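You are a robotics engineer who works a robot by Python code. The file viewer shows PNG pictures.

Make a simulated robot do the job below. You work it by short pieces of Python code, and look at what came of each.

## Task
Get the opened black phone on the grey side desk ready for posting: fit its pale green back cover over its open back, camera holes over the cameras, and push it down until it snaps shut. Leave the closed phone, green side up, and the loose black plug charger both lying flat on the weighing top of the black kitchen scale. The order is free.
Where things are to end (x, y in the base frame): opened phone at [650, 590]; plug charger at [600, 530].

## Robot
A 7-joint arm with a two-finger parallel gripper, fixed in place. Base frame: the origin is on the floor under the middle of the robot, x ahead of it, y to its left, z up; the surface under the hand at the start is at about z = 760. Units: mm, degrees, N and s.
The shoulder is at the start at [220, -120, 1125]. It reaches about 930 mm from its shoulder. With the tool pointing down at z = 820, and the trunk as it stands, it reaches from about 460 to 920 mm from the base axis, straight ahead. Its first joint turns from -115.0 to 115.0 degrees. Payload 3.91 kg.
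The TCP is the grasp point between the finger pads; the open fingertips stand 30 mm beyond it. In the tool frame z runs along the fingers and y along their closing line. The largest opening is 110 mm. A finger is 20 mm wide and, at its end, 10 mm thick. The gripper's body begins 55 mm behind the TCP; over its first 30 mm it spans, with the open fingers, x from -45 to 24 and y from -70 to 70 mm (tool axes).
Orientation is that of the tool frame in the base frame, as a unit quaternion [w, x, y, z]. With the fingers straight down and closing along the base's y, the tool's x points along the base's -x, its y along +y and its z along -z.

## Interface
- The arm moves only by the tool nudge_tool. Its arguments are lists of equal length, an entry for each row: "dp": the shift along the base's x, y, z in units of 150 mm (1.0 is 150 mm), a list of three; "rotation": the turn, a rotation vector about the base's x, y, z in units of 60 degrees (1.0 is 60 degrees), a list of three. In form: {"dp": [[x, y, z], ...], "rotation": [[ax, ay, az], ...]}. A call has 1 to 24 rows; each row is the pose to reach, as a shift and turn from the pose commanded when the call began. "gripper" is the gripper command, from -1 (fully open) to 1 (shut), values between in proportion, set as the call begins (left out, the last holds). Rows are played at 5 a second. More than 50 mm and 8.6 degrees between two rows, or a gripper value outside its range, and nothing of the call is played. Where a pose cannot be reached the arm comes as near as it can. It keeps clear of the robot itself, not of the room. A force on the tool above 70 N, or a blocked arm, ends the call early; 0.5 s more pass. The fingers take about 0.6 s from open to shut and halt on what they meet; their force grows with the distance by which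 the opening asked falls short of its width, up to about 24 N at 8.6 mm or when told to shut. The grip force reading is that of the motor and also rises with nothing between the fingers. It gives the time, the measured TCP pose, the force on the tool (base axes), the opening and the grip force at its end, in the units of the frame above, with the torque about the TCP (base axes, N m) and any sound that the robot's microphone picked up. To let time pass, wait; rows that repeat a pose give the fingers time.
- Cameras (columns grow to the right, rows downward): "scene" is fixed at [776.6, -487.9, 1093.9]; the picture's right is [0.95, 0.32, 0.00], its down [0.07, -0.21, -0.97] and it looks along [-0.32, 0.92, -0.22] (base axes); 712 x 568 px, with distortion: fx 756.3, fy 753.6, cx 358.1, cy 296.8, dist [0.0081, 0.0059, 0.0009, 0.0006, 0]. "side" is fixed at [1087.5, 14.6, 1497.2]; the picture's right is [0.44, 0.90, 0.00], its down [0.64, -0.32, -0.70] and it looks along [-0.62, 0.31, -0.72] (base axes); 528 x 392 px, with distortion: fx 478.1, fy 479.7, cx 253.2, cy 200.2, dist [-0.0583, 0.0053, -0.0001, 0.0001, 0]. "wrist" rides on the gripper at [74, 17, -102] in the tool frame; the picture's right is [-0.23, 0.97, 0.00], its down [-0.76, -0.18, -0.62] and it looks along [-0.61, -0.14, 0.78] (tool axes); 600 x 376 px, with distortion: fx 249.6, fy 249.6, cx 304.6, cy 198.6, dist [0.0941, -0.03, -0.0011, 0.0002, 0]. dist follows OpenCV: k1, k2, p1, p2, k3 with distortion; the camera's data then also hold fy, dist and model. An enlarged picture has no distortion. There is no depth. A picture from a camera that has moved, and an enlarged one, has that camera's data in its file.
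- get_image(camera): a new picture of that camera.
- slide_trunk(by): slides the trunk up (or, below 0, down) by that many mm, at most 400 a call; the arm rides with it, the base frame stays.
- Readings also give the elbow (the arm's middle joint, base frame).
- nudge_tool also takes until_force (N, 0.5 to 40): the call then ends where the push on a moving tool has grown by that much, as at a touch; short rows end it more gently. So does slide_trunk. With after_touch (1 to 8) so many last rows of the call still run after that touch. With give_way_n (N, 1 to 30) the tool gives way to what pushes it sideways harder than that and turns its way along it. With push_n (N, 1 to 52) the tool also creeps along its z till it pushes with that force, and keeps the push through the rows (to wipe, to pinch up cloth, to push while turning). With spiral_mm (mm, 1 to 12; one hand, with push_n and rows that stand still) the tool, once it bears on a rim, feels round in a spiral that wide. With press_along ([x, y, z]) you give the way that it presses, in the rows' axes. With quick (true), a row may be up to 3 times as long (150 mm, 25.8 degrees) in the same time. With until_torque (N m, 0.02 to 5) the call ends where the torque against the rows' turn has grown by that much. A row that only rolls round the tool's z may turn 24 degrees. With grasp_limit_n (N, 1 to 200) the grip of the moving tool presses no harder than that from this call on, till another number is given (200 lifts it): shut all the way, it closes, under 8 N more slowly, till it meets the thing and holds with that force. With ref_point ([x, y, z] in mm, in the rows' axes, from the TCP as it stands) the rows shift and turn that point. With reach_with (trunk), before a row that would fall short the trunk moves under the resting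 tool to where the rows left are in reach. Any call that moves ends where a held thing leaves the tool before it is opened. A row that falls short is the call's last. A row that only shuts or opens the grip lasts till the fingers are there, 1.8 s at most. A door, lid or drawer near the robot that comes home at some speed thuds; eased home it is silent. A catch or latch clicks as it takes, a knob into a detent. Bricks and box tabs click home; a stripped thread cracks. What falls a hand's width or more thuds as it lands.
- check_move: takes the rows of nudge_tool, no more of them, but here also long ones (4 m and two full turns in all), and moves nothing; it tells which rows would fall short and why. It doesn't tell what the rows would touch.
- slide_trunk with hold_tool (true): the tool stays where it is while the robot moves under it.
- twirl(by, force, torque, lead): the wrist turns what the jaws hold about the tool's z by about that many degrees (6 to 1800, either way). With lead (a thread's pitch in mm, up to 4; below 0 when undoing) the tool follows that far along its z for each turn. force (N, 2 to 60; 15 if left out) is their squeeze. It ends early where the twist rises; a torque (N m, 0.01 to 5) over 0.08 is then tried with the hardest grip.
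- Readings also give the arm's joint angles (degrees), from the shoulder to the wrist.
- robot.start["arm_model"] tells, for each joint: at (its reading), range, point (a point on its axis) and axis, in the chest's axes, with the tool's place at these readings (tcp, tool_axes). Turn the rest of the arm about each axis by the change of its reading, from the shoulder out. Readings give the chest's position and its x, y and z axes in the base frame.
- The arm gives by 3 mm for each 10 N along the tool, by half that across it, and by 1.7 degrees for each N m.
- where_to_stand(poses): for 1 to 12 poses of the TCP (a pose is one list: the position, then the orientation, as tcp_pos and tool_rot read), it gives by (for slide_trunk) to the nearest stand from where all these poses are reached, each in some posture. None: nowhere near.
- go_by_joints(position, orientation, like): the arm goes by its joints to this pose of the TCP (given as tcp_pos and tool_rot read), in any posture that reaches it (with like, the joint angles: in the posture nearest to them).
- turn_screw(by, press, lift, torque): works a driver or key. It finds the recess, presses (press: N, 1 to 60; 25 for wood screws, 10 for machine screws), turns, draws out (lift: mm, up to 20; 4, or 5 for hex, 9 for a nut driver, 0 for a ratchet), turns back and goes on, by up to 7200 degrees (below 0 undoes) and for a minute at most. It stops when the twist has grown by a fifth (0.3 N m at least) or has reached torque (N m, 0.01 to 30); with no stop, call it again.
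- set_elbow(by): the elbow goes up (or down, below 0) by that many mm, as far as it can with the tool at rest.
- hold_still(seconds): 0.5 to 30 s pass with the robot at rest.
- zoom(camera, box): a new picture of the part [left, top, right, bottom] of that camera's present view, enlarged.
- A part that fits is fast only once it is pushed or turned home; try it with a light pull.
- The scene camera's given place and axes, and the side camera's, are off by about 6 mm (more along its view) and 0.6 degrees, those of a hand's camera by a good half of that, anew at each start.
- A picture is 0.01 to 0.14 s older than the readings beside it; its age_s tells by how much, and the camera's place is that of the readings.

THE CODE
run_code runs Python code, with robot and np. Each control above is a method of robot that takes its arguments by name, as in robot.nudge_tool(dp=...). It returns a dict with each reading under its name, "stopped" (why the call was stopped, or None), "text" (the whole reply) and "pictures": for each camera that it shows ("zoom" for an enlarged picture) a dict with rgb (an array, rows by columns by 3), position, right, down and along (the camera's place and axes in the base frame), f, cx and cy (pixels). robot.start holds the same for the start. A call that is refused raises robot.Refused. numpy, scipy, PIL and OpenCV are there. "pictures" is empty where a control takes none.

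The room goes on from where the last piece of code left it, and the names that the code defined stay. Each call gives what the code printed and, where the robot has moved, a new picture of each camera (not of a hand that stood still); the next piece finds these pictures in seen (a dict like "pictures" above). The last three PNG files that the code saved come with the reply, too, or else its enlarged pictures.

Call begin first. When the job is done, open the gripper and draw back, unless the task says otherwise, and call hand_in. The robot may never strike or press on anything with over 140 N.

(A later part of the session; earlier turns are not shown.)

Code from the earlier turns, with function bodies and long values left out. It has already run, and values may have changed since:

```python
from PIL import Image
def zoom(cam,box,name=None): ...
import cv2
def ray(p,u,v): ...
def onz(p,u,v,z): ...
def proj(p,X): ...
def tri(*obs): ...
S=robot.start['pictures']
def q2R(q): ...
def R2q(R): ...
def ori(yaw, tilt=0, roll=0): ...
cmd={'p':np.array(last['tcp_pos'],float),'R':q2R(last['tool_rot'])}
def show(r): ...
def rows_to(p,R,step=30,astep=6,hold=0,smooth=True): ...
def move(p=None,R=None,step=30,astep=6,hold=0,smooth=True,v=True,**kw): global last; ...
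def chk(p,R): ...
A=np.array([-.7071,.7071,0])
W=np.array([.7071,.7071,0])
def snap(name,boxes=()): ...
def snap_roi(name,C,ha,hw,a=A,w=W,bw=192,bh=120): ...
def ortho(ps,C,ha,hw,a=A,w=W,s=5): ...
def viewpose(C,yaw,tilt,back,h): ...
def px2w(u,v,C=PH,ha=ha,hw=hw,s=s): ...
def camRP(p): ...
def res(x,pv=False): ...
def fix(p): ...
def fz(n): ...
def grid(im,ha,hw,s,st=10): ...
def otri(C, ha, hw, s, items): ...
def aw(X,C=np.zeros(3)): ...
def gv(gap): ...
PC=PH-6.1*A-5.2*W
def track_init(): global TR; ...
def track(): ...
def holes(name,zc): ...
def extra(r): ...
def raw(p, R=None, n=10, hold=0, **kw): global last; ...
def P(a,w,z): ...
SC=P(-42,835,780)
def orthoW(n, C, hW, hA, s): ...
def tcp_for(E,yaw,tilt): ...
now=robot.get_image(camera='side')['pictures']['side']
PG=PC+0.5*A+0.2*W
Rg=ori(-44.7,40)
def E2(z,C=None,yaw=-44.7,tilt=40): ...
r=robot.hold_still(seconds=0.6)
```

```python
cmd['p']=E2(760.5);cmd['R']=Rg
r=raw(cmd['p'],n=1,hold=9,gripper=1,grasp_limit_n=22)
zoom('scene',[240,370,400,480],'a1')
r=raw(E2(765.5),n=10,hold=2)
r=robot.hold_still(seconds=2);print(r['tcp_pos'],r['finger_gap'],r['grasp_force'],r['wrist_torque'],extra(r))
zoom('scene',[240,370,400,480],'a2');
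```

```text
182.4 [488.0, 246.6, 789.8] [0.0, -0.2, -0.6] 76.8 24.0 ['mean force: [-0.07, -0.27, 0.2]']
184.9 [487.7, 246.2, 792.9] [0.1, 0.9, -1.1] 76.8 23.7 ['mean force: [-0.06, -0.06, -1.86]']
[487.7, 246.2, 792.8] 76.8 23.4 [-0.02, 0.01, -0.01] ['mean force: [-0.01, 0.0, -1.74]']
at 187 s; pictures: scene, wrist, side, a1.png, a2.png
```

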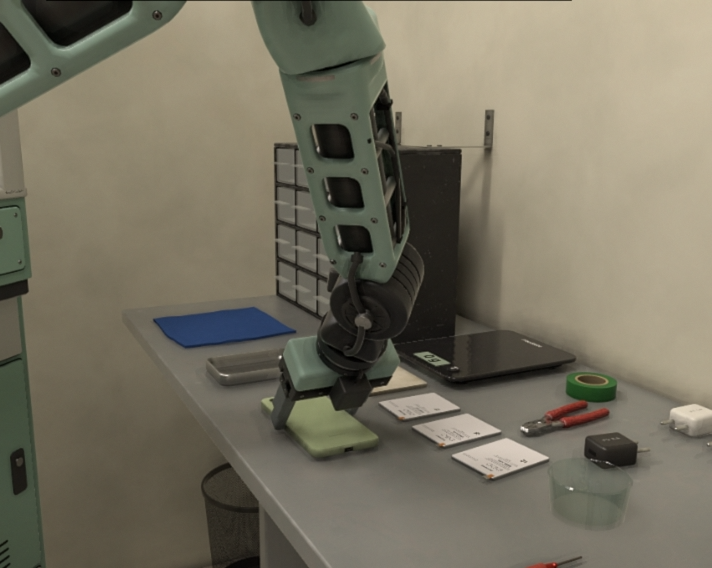

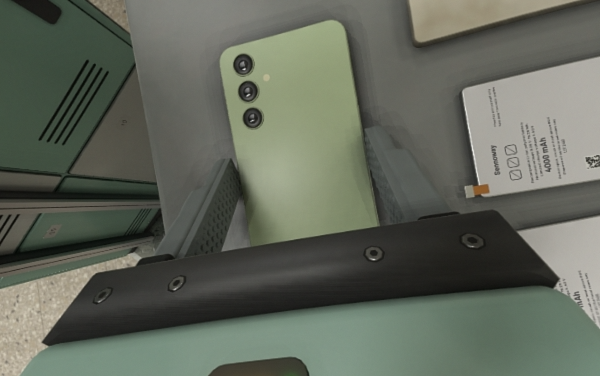

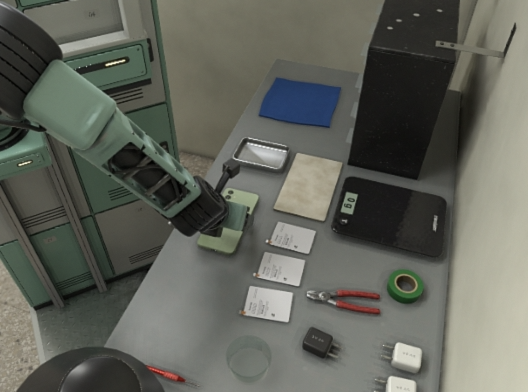

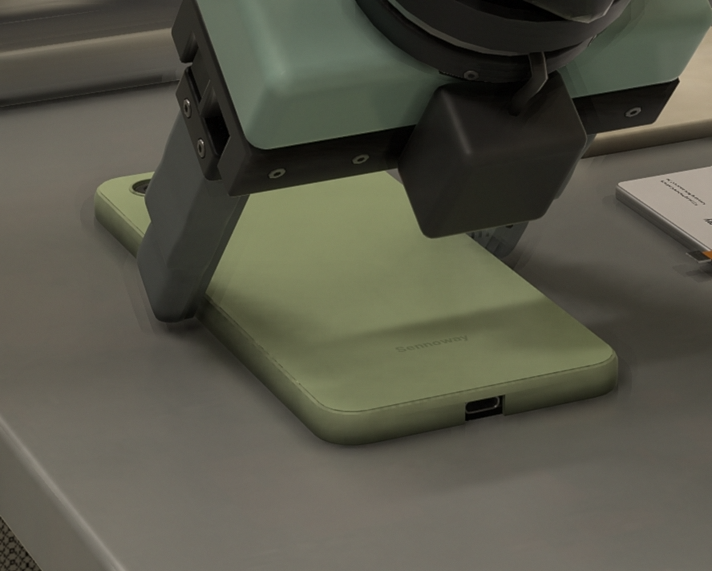

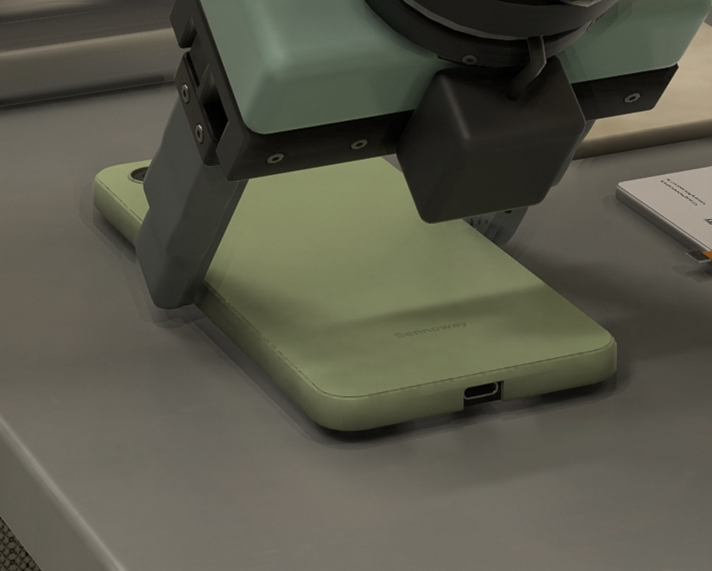

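```python
pz0=robot.zoom(camera='wrist',box=[200,10,360,130])['pictures']['zoom']
def trk():
    p=robot.zoom(camera='wrist',box=[200,10,360,130])['pictures']['zoom']
    g0=cv2.cvtColor(pz0['rgb'],cv2.COLOR_RGB2GRAY);g=cv2.cvtColor(p['rgb'],cv2.COLOR_RGB2GRAY)
    u=int(pz0['cx']+pz0['f']*(250-304.6)/249.6);v=int(pz0['cy']+pz0['f']*(92-198.6)/249.6)
    T=g0[v-100:v+100,u-40:u+70];Rr=cv2.matchTemplate(g,T,cv2.TM_CCOEFF_NORMED);_,mx,_,(x,y)=cv2.minMaxLoc(Rr)
    return x+40-u,y+100-v,round(mx,2)
def go(a,w,z,yaw,tilt=40,**kw):
    r=move(tcp_for(P(a,w,z),yaw,tilt),ori(yaw,tilt),**kw);return r
r=move(E2(779),step=2.5,hold=1);print(trk());assert r['grasp_force']>10
r=go(-125,610,780,-50,step=7,hold=1);print(trk());assert r['grasp_force']>10
r=go(-118,625,794,-52,step=3,hold=1);print(trk());assert r['grasp_force']>10
r=go(-85,725,794,-62,step=7,hold=1);print(trk());assert r['grasp_force']>10
print(r['joint angles'],r['elbow'])
zoom('scene',[340,290,580,420],'a1');
```

```text
t 189.0 pos [488.5, 247.4, 806.9] rot [-0.315, 0.356, 0.87, 0.131] F [0.6, -0.4, -2.5] T [0.03, -0.03, -0.01] gap 76.8 gf 24.1 stop None
(0, 0, 1.0)
t 193.6 pos [528.2, 334.0, 809.0] rot [-0.308, 0.397, 0.852, 0.144] F [0.0, -0.1, -2.0] T [-0.03, 0.0, 0.01] gap 76.8 gf 24.6 stop None
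(0, 0, 0.96)
t 196.1 pos [531.8, 351.0, 823.0] rot [-0.304, 0.412, 0.846, 0.151] F [-0.3, -0.8, -1.7] T [-0.01, -0.01, -0.01] gap 76.8 gf 24.6 stop None
(0, 0, 0.95)
t 201.0 pos [578.6, 443.8, 822.8] rot [-0.29, 0.485, 0.806, 0.177] F [0.8, 0.9, -1.6] T [0.0, -0.02, 0.0] gap 76.8 gf 24.1 stop None
(0, 0, 0.91)
[-34.4, 62.6, 21.9, 75.8, 32.8, 36.5, 79.3] [504.7, 93.2, 1190.0]
at 201 s; pictures: scene, wrist, side, a1.png
```

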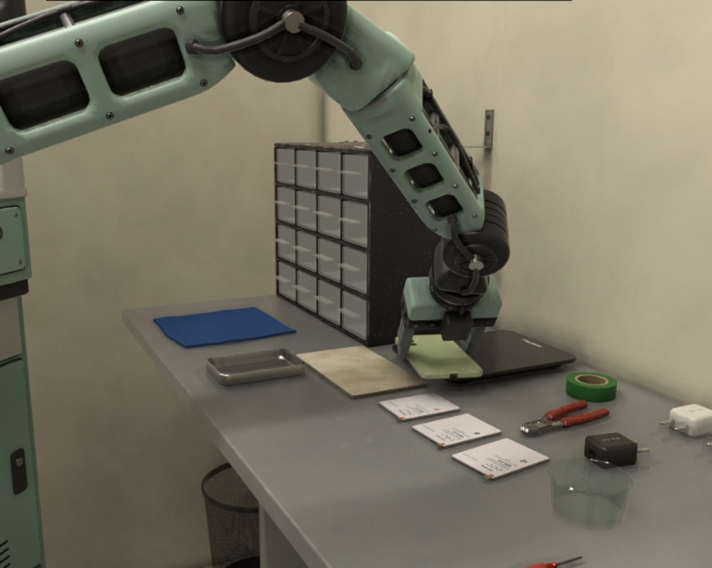

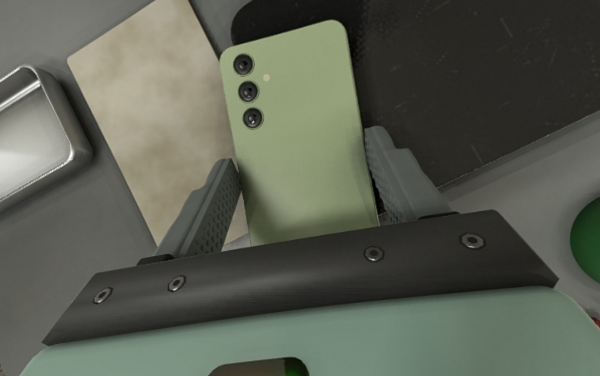

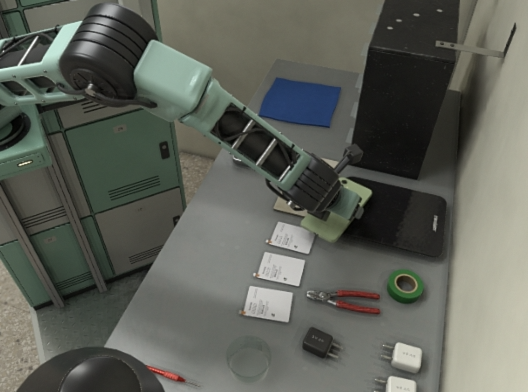

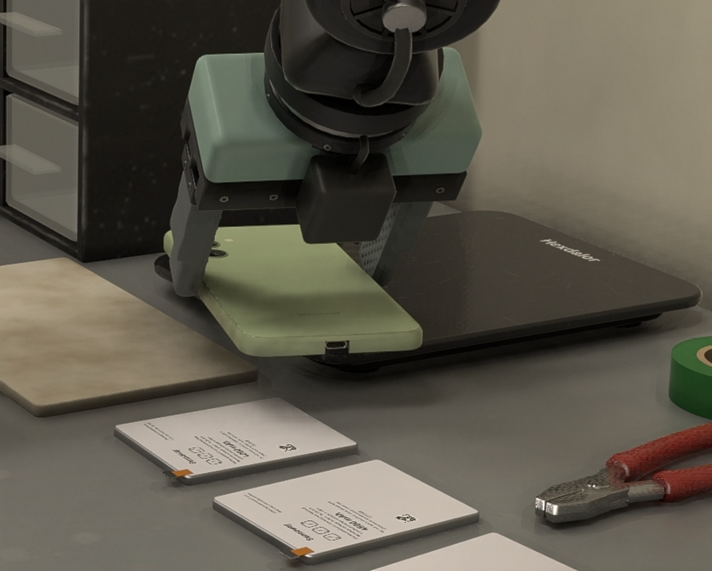

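```python
chk(tcp_for(P(-44,838,776),-70,40),ori(-70,40))
r=go(-44,838,792,-70,step=8,hold=2);print(trk(),r['joint angles'],r['elbow']);assert r['grasp_force']>10 and not r['stopped']
r=go(-44,838,783,-70,step=3,hold=3);print(trk(),extra(r),cmd['p'])
zoom('scene',[380,290,590,400],'a1');zoom('side',[310,150,460,270],'a2');
```

```text
every row is in reach
t 205.9 pos [627.0, 552.8, 820.8] rot [-0.279, 0.537, 0.773, 0.193] F [-0.1, -0.9, -2.3] T [0.01, 0.01, -0.01] gap 76.8 gf 24.3 stop None
(0, 0, 0.9) [-47.6, 80.7, 11.7, 31.5, 29.7, 52.2, 102.0] [475.1, 169.1, 1070.4]
t 207.6 pos [626.9, 552.7, 810.3] rot [-0.278, 0.538, 0.772, 0.195] F [-0.3, 1.6, -2.2] T [-0.01, 0.02, 0.02] gap 76.8 gf 24.8 stop None
(0, 0, 0.9) ['mean force: [0.33, -0.51, -1.82]'] [627.64 550.52 812.41]
at 208 s; pictures: scene, wrist, side, a1.png, a2.png
```

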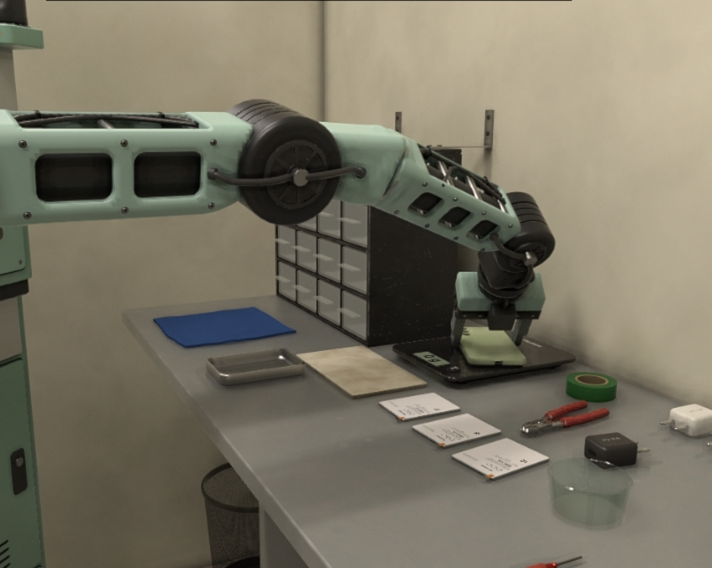

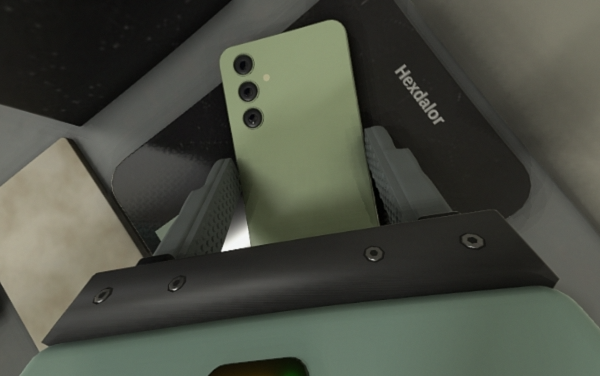

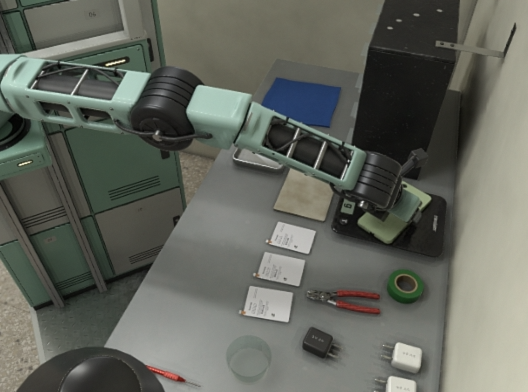

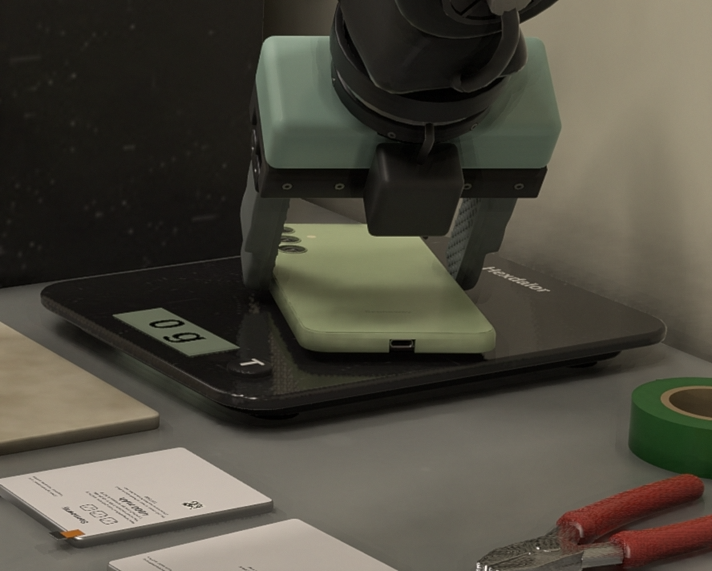

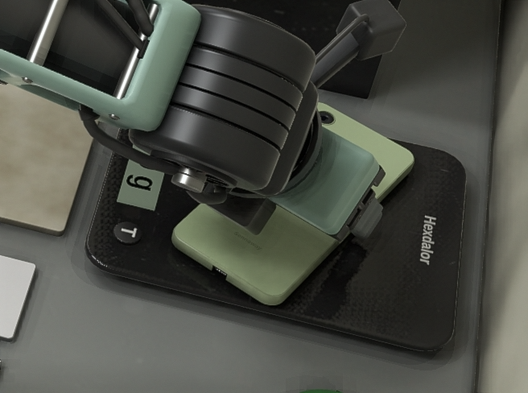

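```python
z=783
while z>772:
    z-=1.5
    r=raw(tcp_for(P(-44,838,z),-70,40),n=3,hold=4)
    mf=[l for l in extra(r) if l.startswith('mean force')]
    fzv=eval(mf[0].split(':')[1])[2]
    if fzv>0.3 or r['stopped']: break
print(z,trk())
zoom('scene',[380,290,590,400],'a1');
```

```text
209.1 [625.7, 550.5, 809.5] [-0.3, -0.2, -2.3] 76.8 24.1 ['mean force: [-0.36, 0.0, -1.91]']
210.6 [627.6, 552.0, 808.9] [-0.2, 0.1, -2.1] 76.8 23.5 ['mean force: [0.22, -0.01, -1.54]']
212.7 [627.5, 552.2, 806.5] [-1.0, 0.7, 0.7] 76.8 23.7 ['mean force: [-0.33, 0.04, -0.96]']
214.1 [627.8, 552.1, 806.4] [-0.7, -1.8, 4.1] 76.8 23.7 ['mean force: [-1.25, -0.92, 4.27]']
777.0 (0, 0, 0.9)
at 214 s; pictures: scene, wrist, side, a1.png
```

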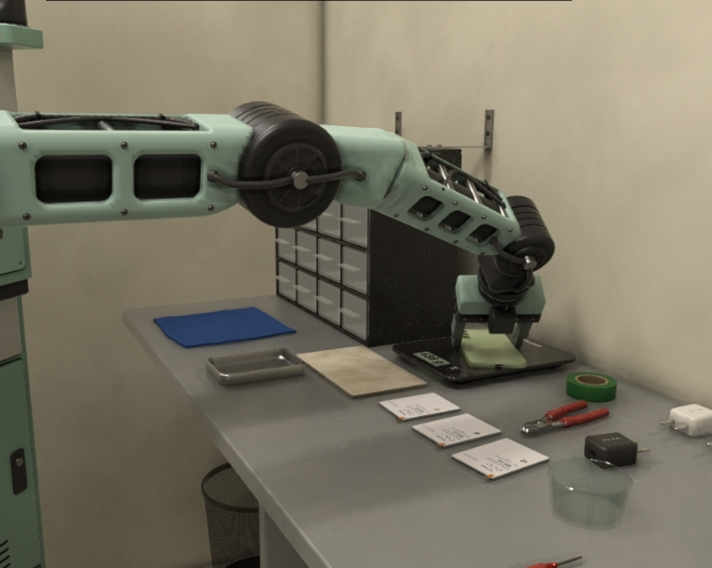

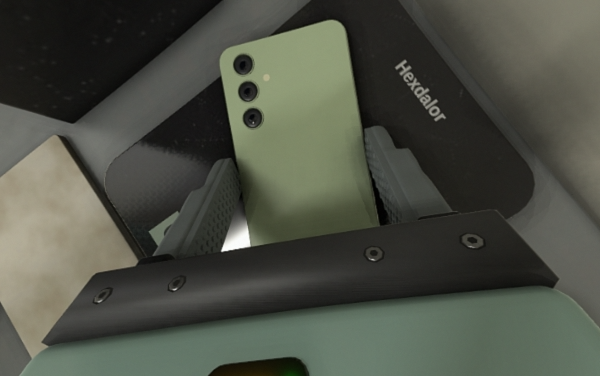

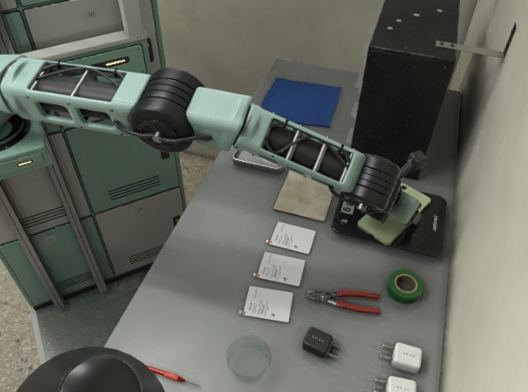

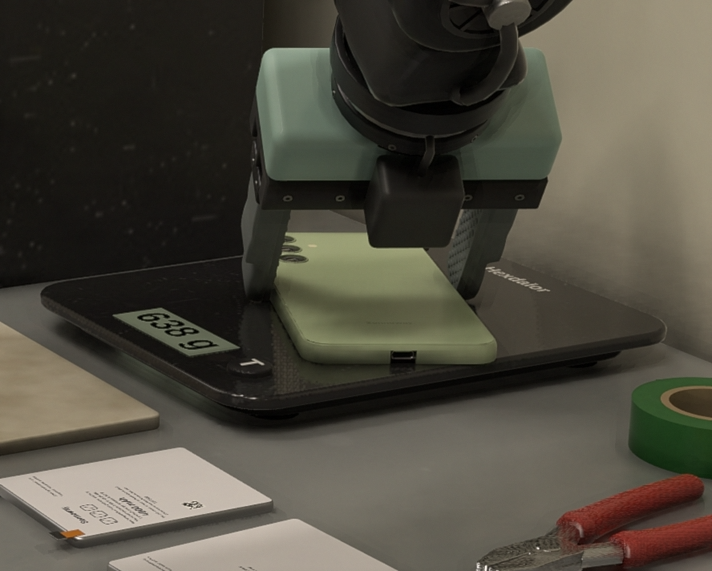

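```python
raw(tcp_for(P(-44,838,778.2),-70,40),n=2,hold=2)
raw(cmd['p'],n=1,hold=5,gripper=gv(92))
go(-44,838,805,-70,step=6,hold=1)
go(-60,810,850,-85,step=20)
r=move(P(-55,800,880),ori(-125,40),hold=3);print(r['joint angles'],r['elbow'])
snap_roi('sc',SC,110,135,bw=256,bh=160)
SC2=P(-46,835,786.5)
Image.fromarray(orthoW('sc',SC2,130,110,4)).save('o1.png')
zoom('scene',[380,290,590,400],'a1');
```

```text
215.0 [628.0, 551.7, 806.4] [1.4, 0.7, 2.1] 76.8 23.7 ['mean force: [-0.11, 1.19, 2.64]']
217.7 [627.9, 551.7, 806.5] [1.7, -0.2, 0.0] 91.8 0.1 ['mean force: [-0.08, -0.06, 0.16]']
t 219.4 pos [627.4, 551.2, 832.7] rot [-0.279, 0.537, 0.772, 0.195] F [0.2, -0.5, -0.3] T [-0.02, 0.01, 0.01] gap 91.8 gf 0.0 stop None
t 220.9 pos [616.2, 518.9, 877.6] rot [-0.25, 0.635, 0.694, 0.231] F [0.1, -0.2, -0.5] T [0.01, 0.0, 0.02] gap 91.8 gf 0.0 stop None
t 223.9 pos [603.4, 527.9, 878.3] rot [-0.157, 0.833, 0.436, 0.302] F [-0.7, -0.5, 0.6] T [0.02, -0.03, -0.01] gap 91.8 gf 0.0 stop None
[-71.6, 57.7, -20.1, 74.2, 45.6, 13.4, 149.9] [340.6, 198.9, 1217.2]
at 224 s; pictures: scene, wrist, side, o1.png, a1.png
```

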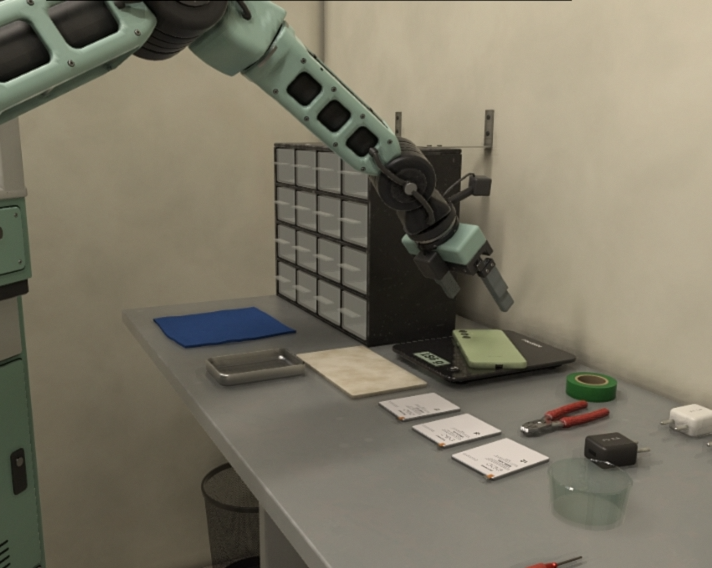

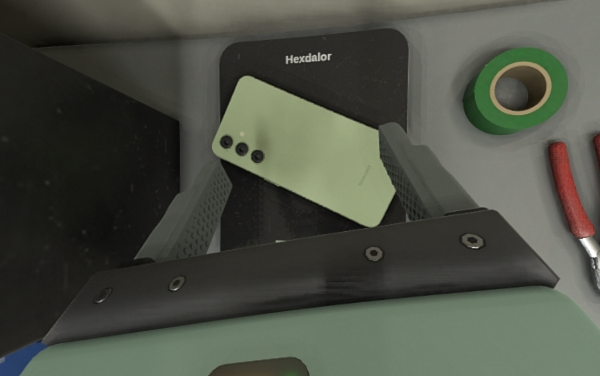

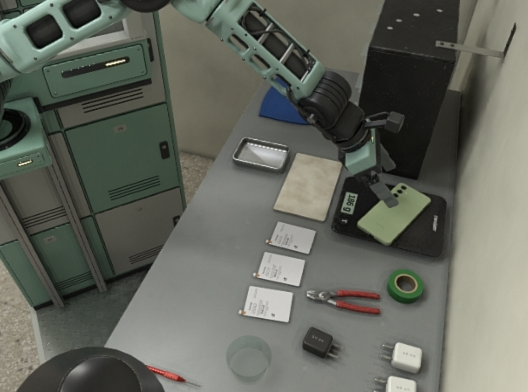

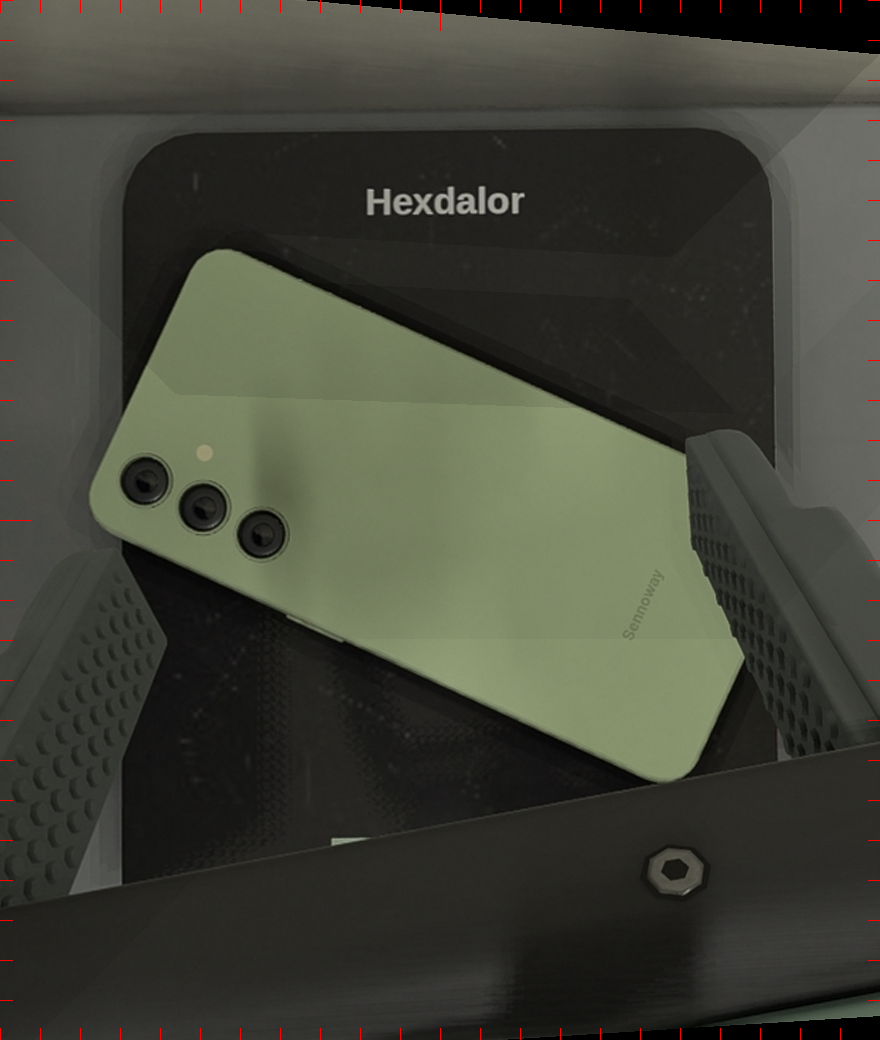

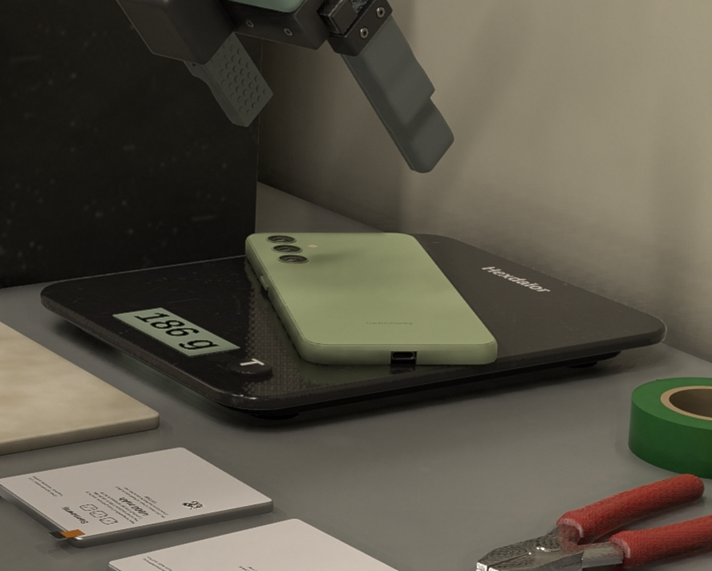

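```python
YW=-134.5;TL=45
print('T',aw(onz(seen['side'],346,221,780)),'phone',aw(onz(seen['side'],394,213,786.5)))
for a,w in ((-24.5,760),(-46,832)): chk(tcp_for(P(a,w,780.5),YW,TL),ori(YW,TL))
r=go(-24.5,760,815,YW,TL,gripper=-1,hold=1,step=20);print(r['joint angles'],r['elbow'])
r=go(-24.5,760,790,YW,TL,hold=2,step=6);print(r['joint angles'])
zoom('scene',[360,290,570,400],'a1');zoom('side',[310,150,460,270],'a2');
```

```text
T [-92.69 751.71 780.  ] phone [-46.04 840.74 786.5 ]
every row is in reach
every row is in reach
t 225.8 pos [543.3, 510.2, 842.5] rot [-0.145, 0.853, 0.358, 0.351] F [0.2, -0.3, 0.4] T [-0.03, -0.02, -0.01] gap 110.3 gf 0.1 stop None
[-80.1, 56.9, -19.8, 87.0, 57.9, -4.8, 150.3] [290.6, 210.3, 1224.9]
t 227.6 pos [543.9, 509.3, 817.7] rot [-0.145, 0.853, 0.358, 0.351] F [0.9, 0.2, 0.1] T [-0.01, -0.01, -0.02] gap 110.3 gf 0.1 stop None
[-77.1, 59.0, -15.2, 86.3, 55.9, -8.3, 150.3]
at 228 s; pictures: scene, wrist, side, a1.png, a2.png
```

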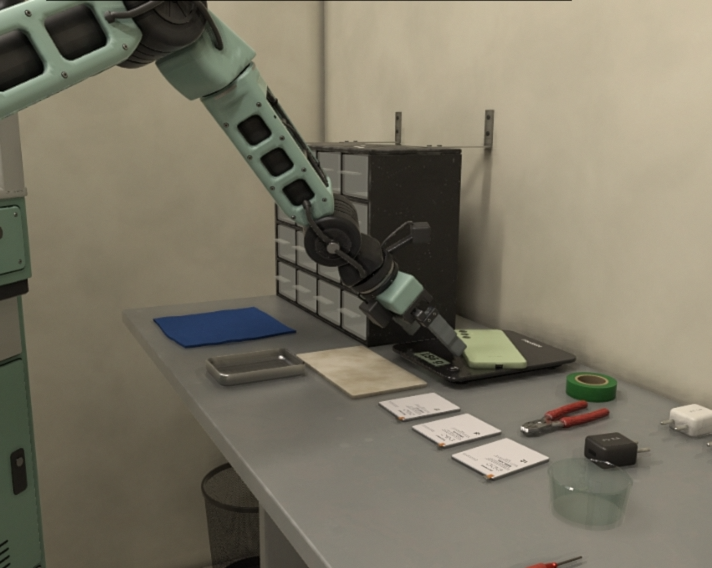

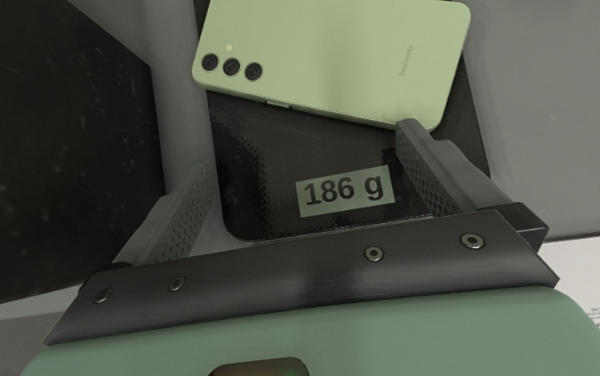

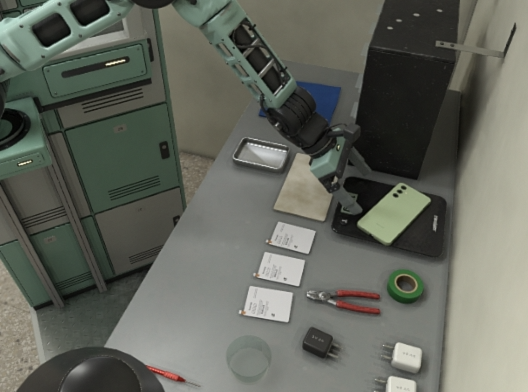

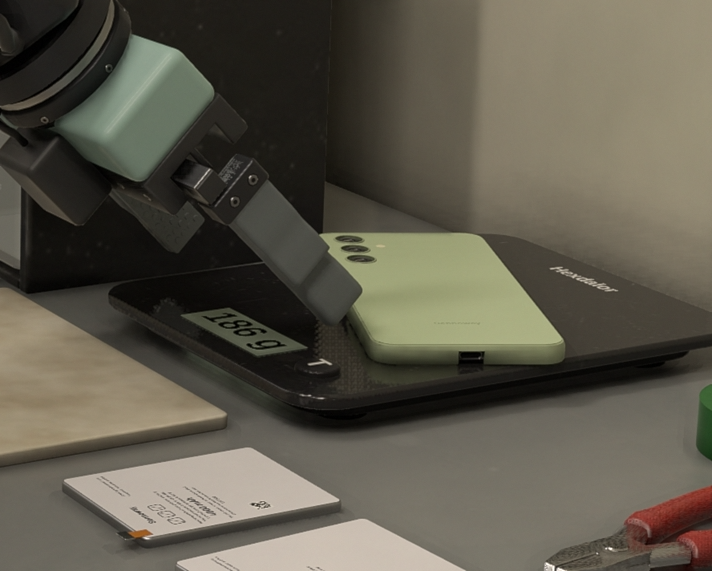

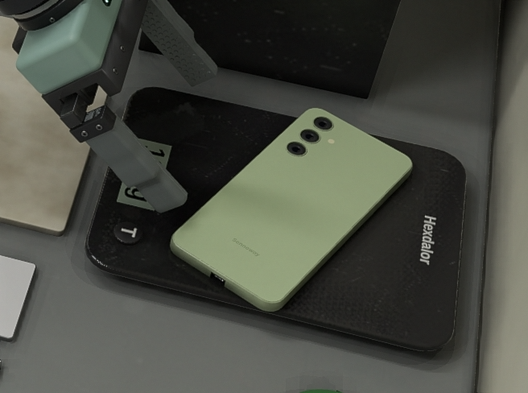

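```python
r=raw(tcp_for(P(-24.5,763,784),YW,TL),n=6,hold=2)
r=raw(tcp_for(P(-25.5,766,781),YW,TL),n=5,hold=3)
zoom('scene',[400,320,540,400],'a1')
r=raw(tcp_for(P(-34,786,781),YW,TL),n=16,hold=2,until_force=6)
zoom('scene',[400,320,540,400],'a2');zoom('side',[310,150,460,270],'a3');
```

```text
229.3 [546.2, 512.6, 810.7] [0.3, 0.0, 1.4] 110.3 0.0 ['mean force: [-0.25, -0.03, -0.54]']
231.0 [549.5, 513.5, 806.7] [0.5, 0.7, -0.2] 110.3 0.1 ['mean force: [0.05, 0.09, -0.07]']
234.8 [568.1, 520.8, 808.2] [-0.7, 0.0, 3.1] 109.8 0.1 ['mean force: [-1.38, -0.07, 3.52]']
at 235 s; pictures: scene, wrist, side, a1.png, a2.png, a3.png
```

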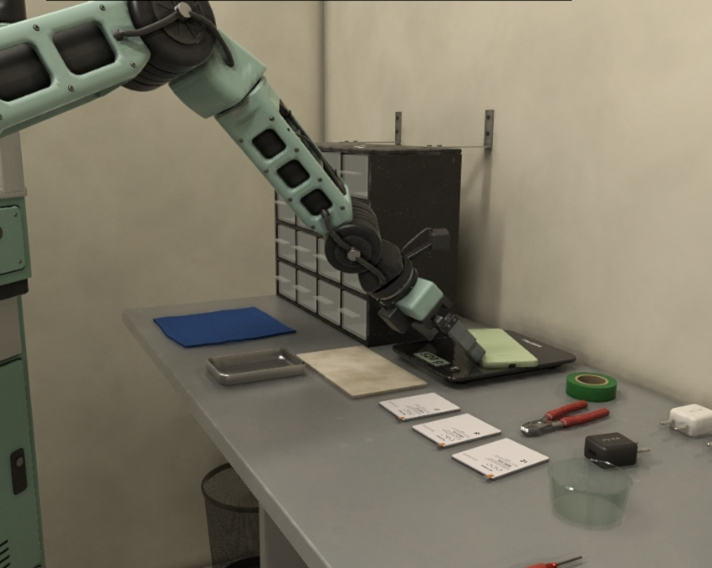

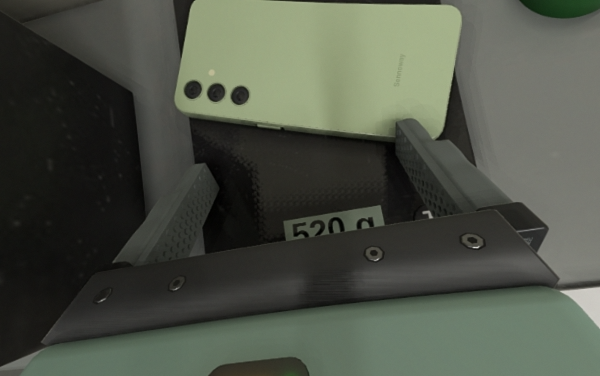

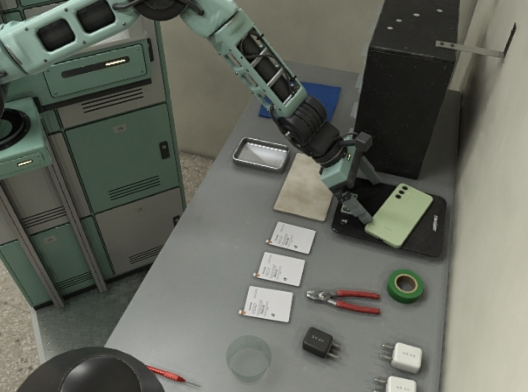

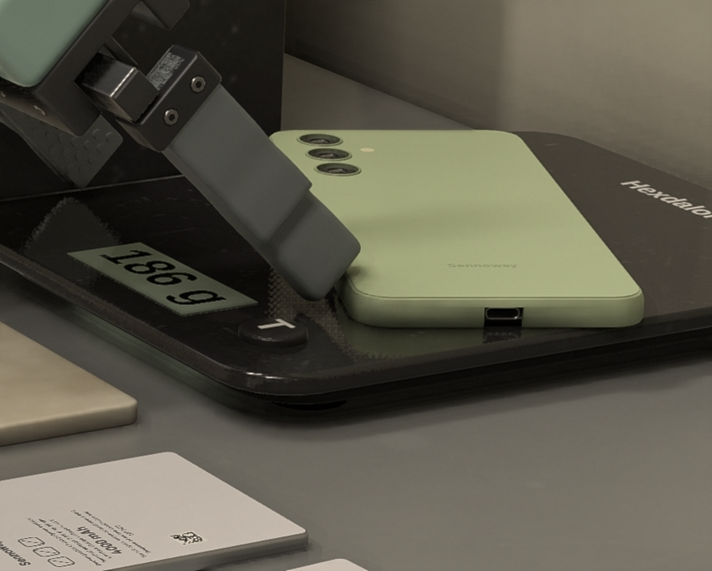

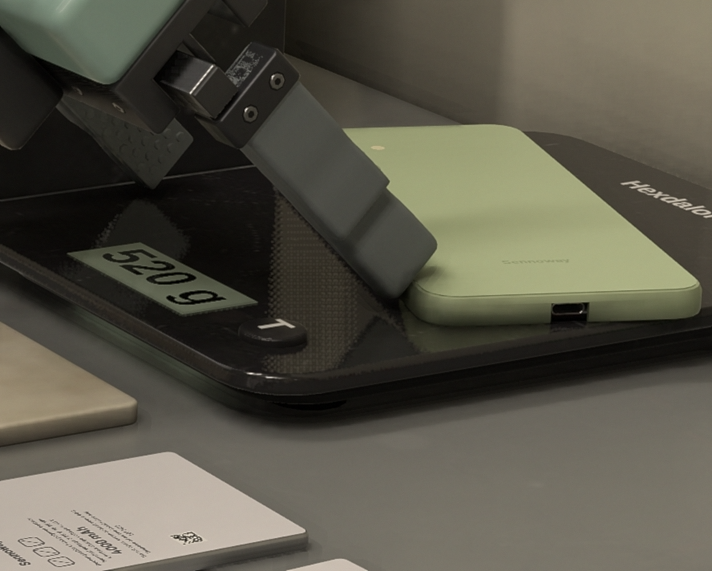

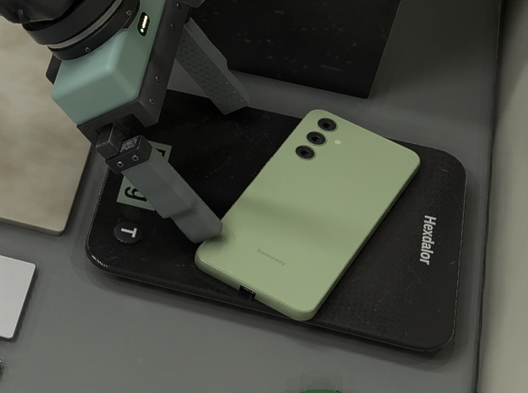

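```python
r=raw(tcp_for(P(-33,783,782),YW,TL),n=3,hold=3)
def meas(name):
    snap_roi(name,SC,110,135,bw=256,bh=160)
    im=ortho(fz(name),SC2,130,110,a=W,w=-A,s=4)
    g=im.astype(int);m=((g[...,1]-g[...,2]>25)&(g[...,1]-g[...,0]>5)&(g[...,1]>70)).astype(np.uint8)
    m=cv2.morphologyEx(m,cv2.MORPH_OPEN,np.ones((5,5),np.uint8))
    cs,_=cv2.findContours(m,cv2.RETR_EXTERNAL,cv2.CHAIN_APPROX_NONE);c=max(cs,key=cv2.contourArea)
    (u,v),(a,b),ang=cv2.minAreaRect(c)
    X=SC2+(u-440)/4*(-A)+(520-v)/4*W
    print('phone xy',X[:2],'A,W',aw(X)[:2],'size',a/4,b/4,'ang',ang)
    Image.fromarray(grid(im,130,110,4)).save('o1.png')
meas('sd')
```

```text
236.1 [565.8, 520.8, 808.6] [-0.2, -1.0, 0.2] 109.8 0.0 ['mean force: [0.0, 0.18, -0.06]']
phone xy [632.55 566.14] A,W [-46.95 847.59] size 165.47215270996094 76.21661376953125 ang 18.347206115722656
at 236 s; pictures: scene, wrist, side, o1.png
```

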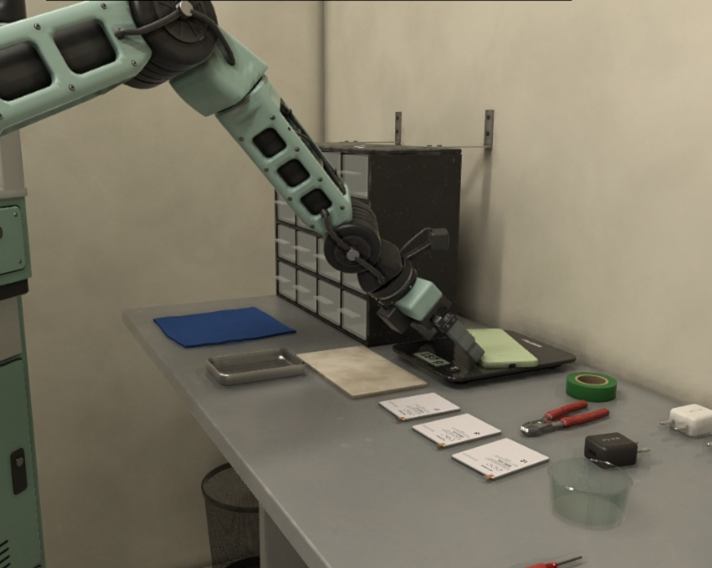

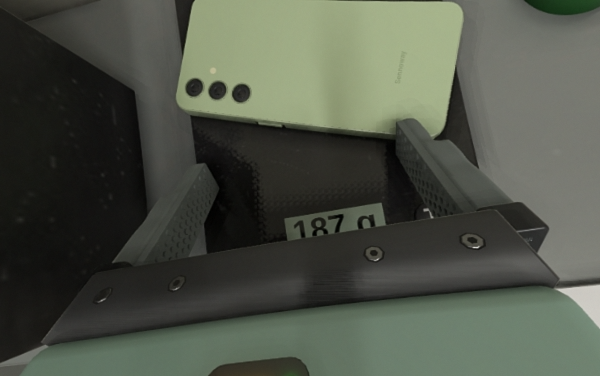

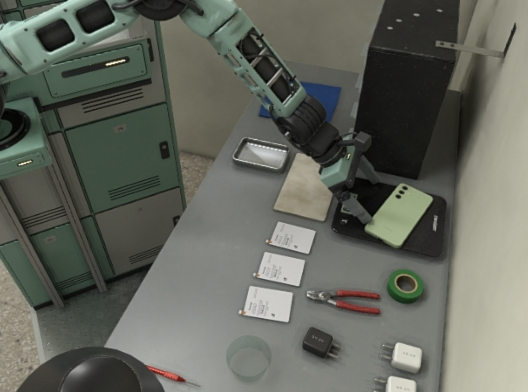

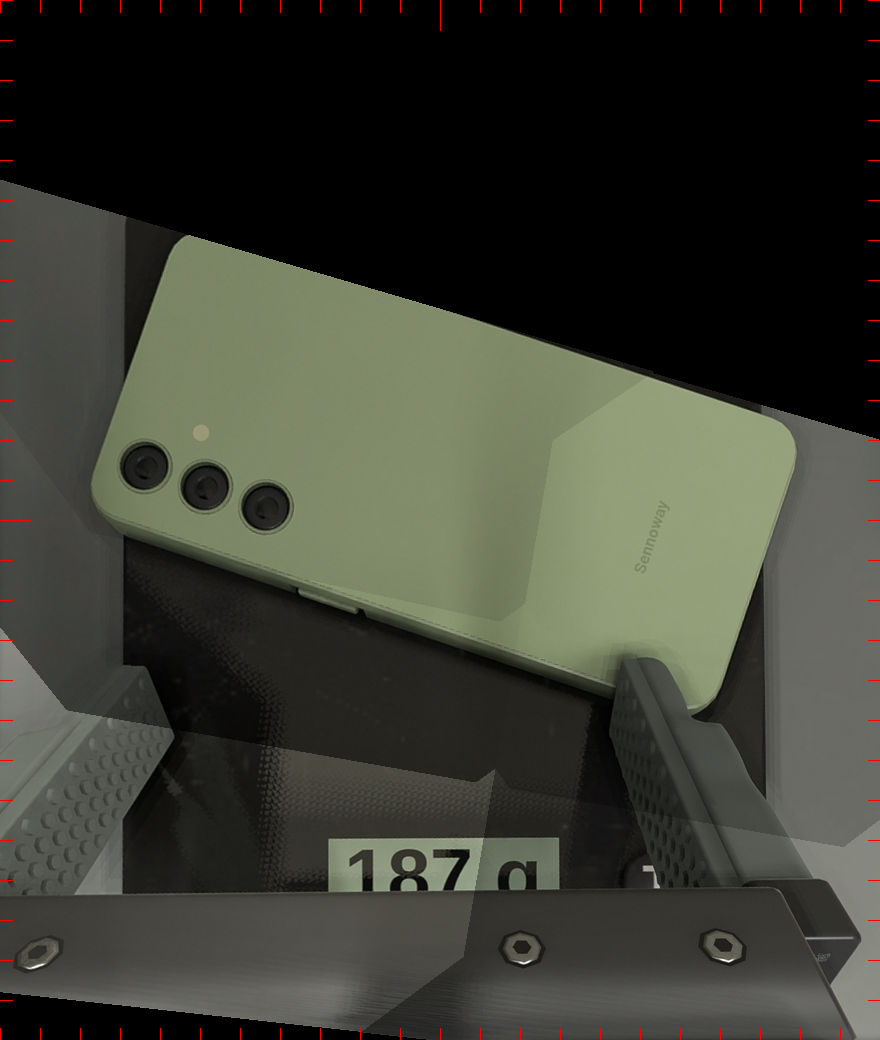

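```python
r=raw(tcp_for(P(-38,780,782),YW,TL),n=3,hold=1)
r=raw(tcp_for(P(-46.5,811,782),YW,TL),n=22,hold=2,until_force=7)
meas('se')
zoom('scene',[420,310,590,400],'a2');zoom('side',[310,150,460,270],'a3');
```

```text
237.2 [568.2, 514.6, 809.9] [0.1, -0.1, 0.2] 109.8 0.0 []
242.2 [594.5, 530.2, 809.9] [-0.7, -0.8, 3.1] 109.8 0.0 ['mean force: [-0.88, -0.94, 3.0]']
phone xy [640.93 578.  ] A,W [-44.5  861.91] size 164.1245574951172 75.48725891113281 ang 9.338395118713379
at 242 s; pictures: scene, wrist, side, o1.png, a2.png, a3.png
```

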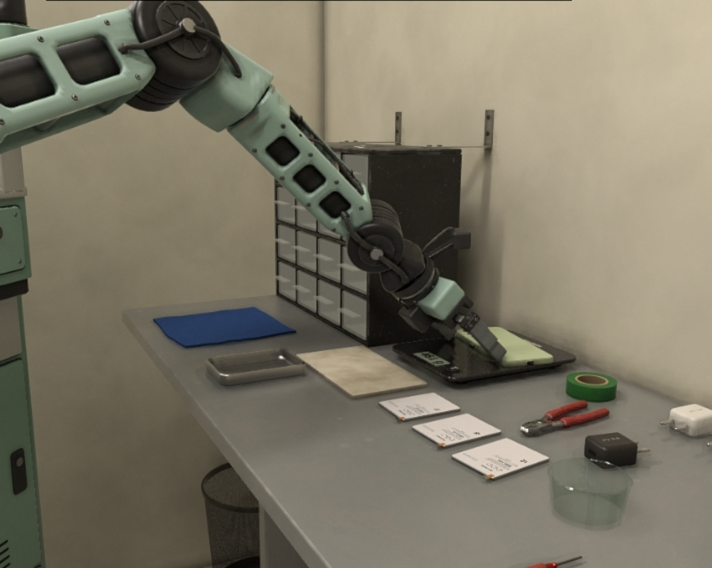

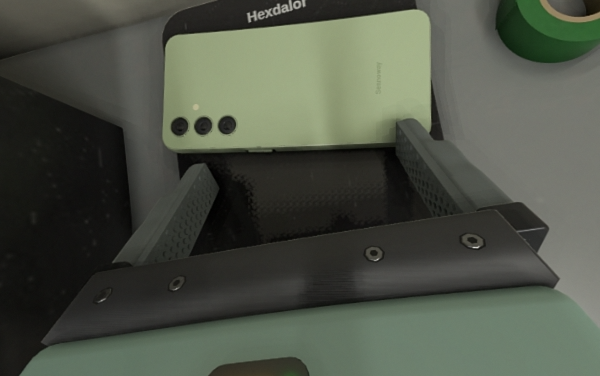

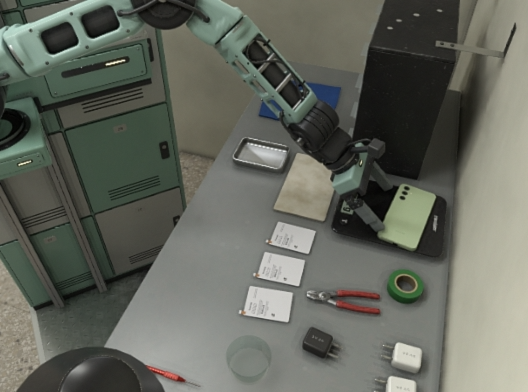

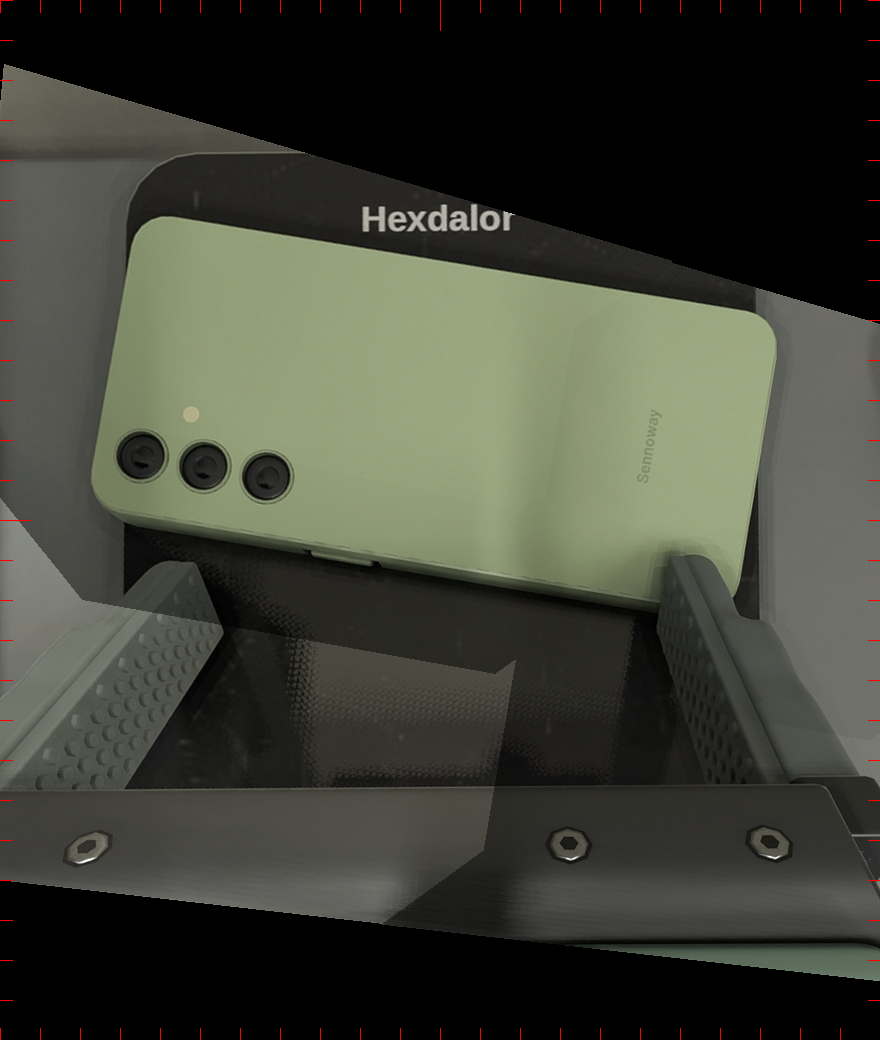

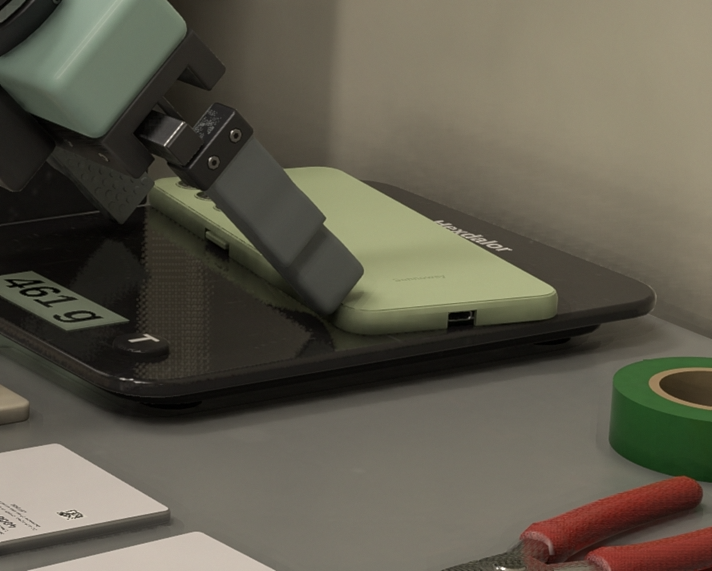

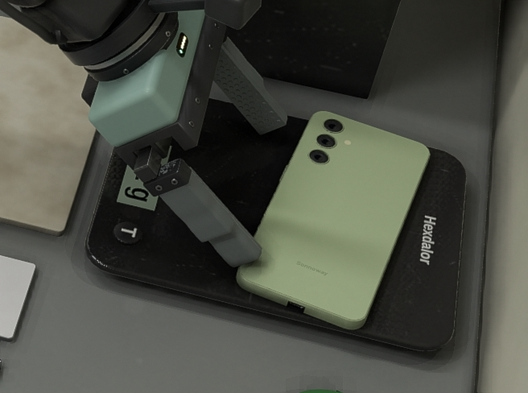

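```python
r=raw(tcp_for(P(-54.5,836,782),YW,TL),n=20,hold=2,until_force=8)
r=raw(tcp_for(P(-54.5,828,784),YW,TL),n=4,hold=1)
r=go(-54.5,820,815,YW,TL,step=10)
r=move(P(-55,815,880),ori(-125,40),hold=3)
meas('sf')
zoom('scene',[420,310,590,400],'a2');zoom('side',[310,150,460,270],'a3');
```

```text
246.8 [619.4, 541.6, 809.7] [-0.6, -1.1, 3.3] 109.8 0.1 ['mean force: [-0.6, -0.84, 3.64]']
248.0 [613.3, 537.8, 811.4] [-0.9, -0.4, 0.0] 109.8 0.0 []
t 249.4 pos [607.5, 530.8, 842.5] rot [-0.145, 0.853, 0.358, 0.351] F [-0.3, 0.1, -0.4] T [0.0, 0.01, -0.03] gap 109.8 gf 0.0 stop None
t 250.7 pos [614.1, 538.1, 879.2] rot [-0.156, 0.833, 0.437, 0.302] F [-0.6, -0.4, -0.6] T [0.0, 0.05, 0.0] gap 109.8 gf 0.1 stop None
phone xy [652.89 587.08] A,W [-46.53 876.78] size 165.4451141357422 76.35102081298828 ang 0.17468170821666718
at 251 s; pictures: scene, wrist, side, o1.png, a2.png, a3.png
```

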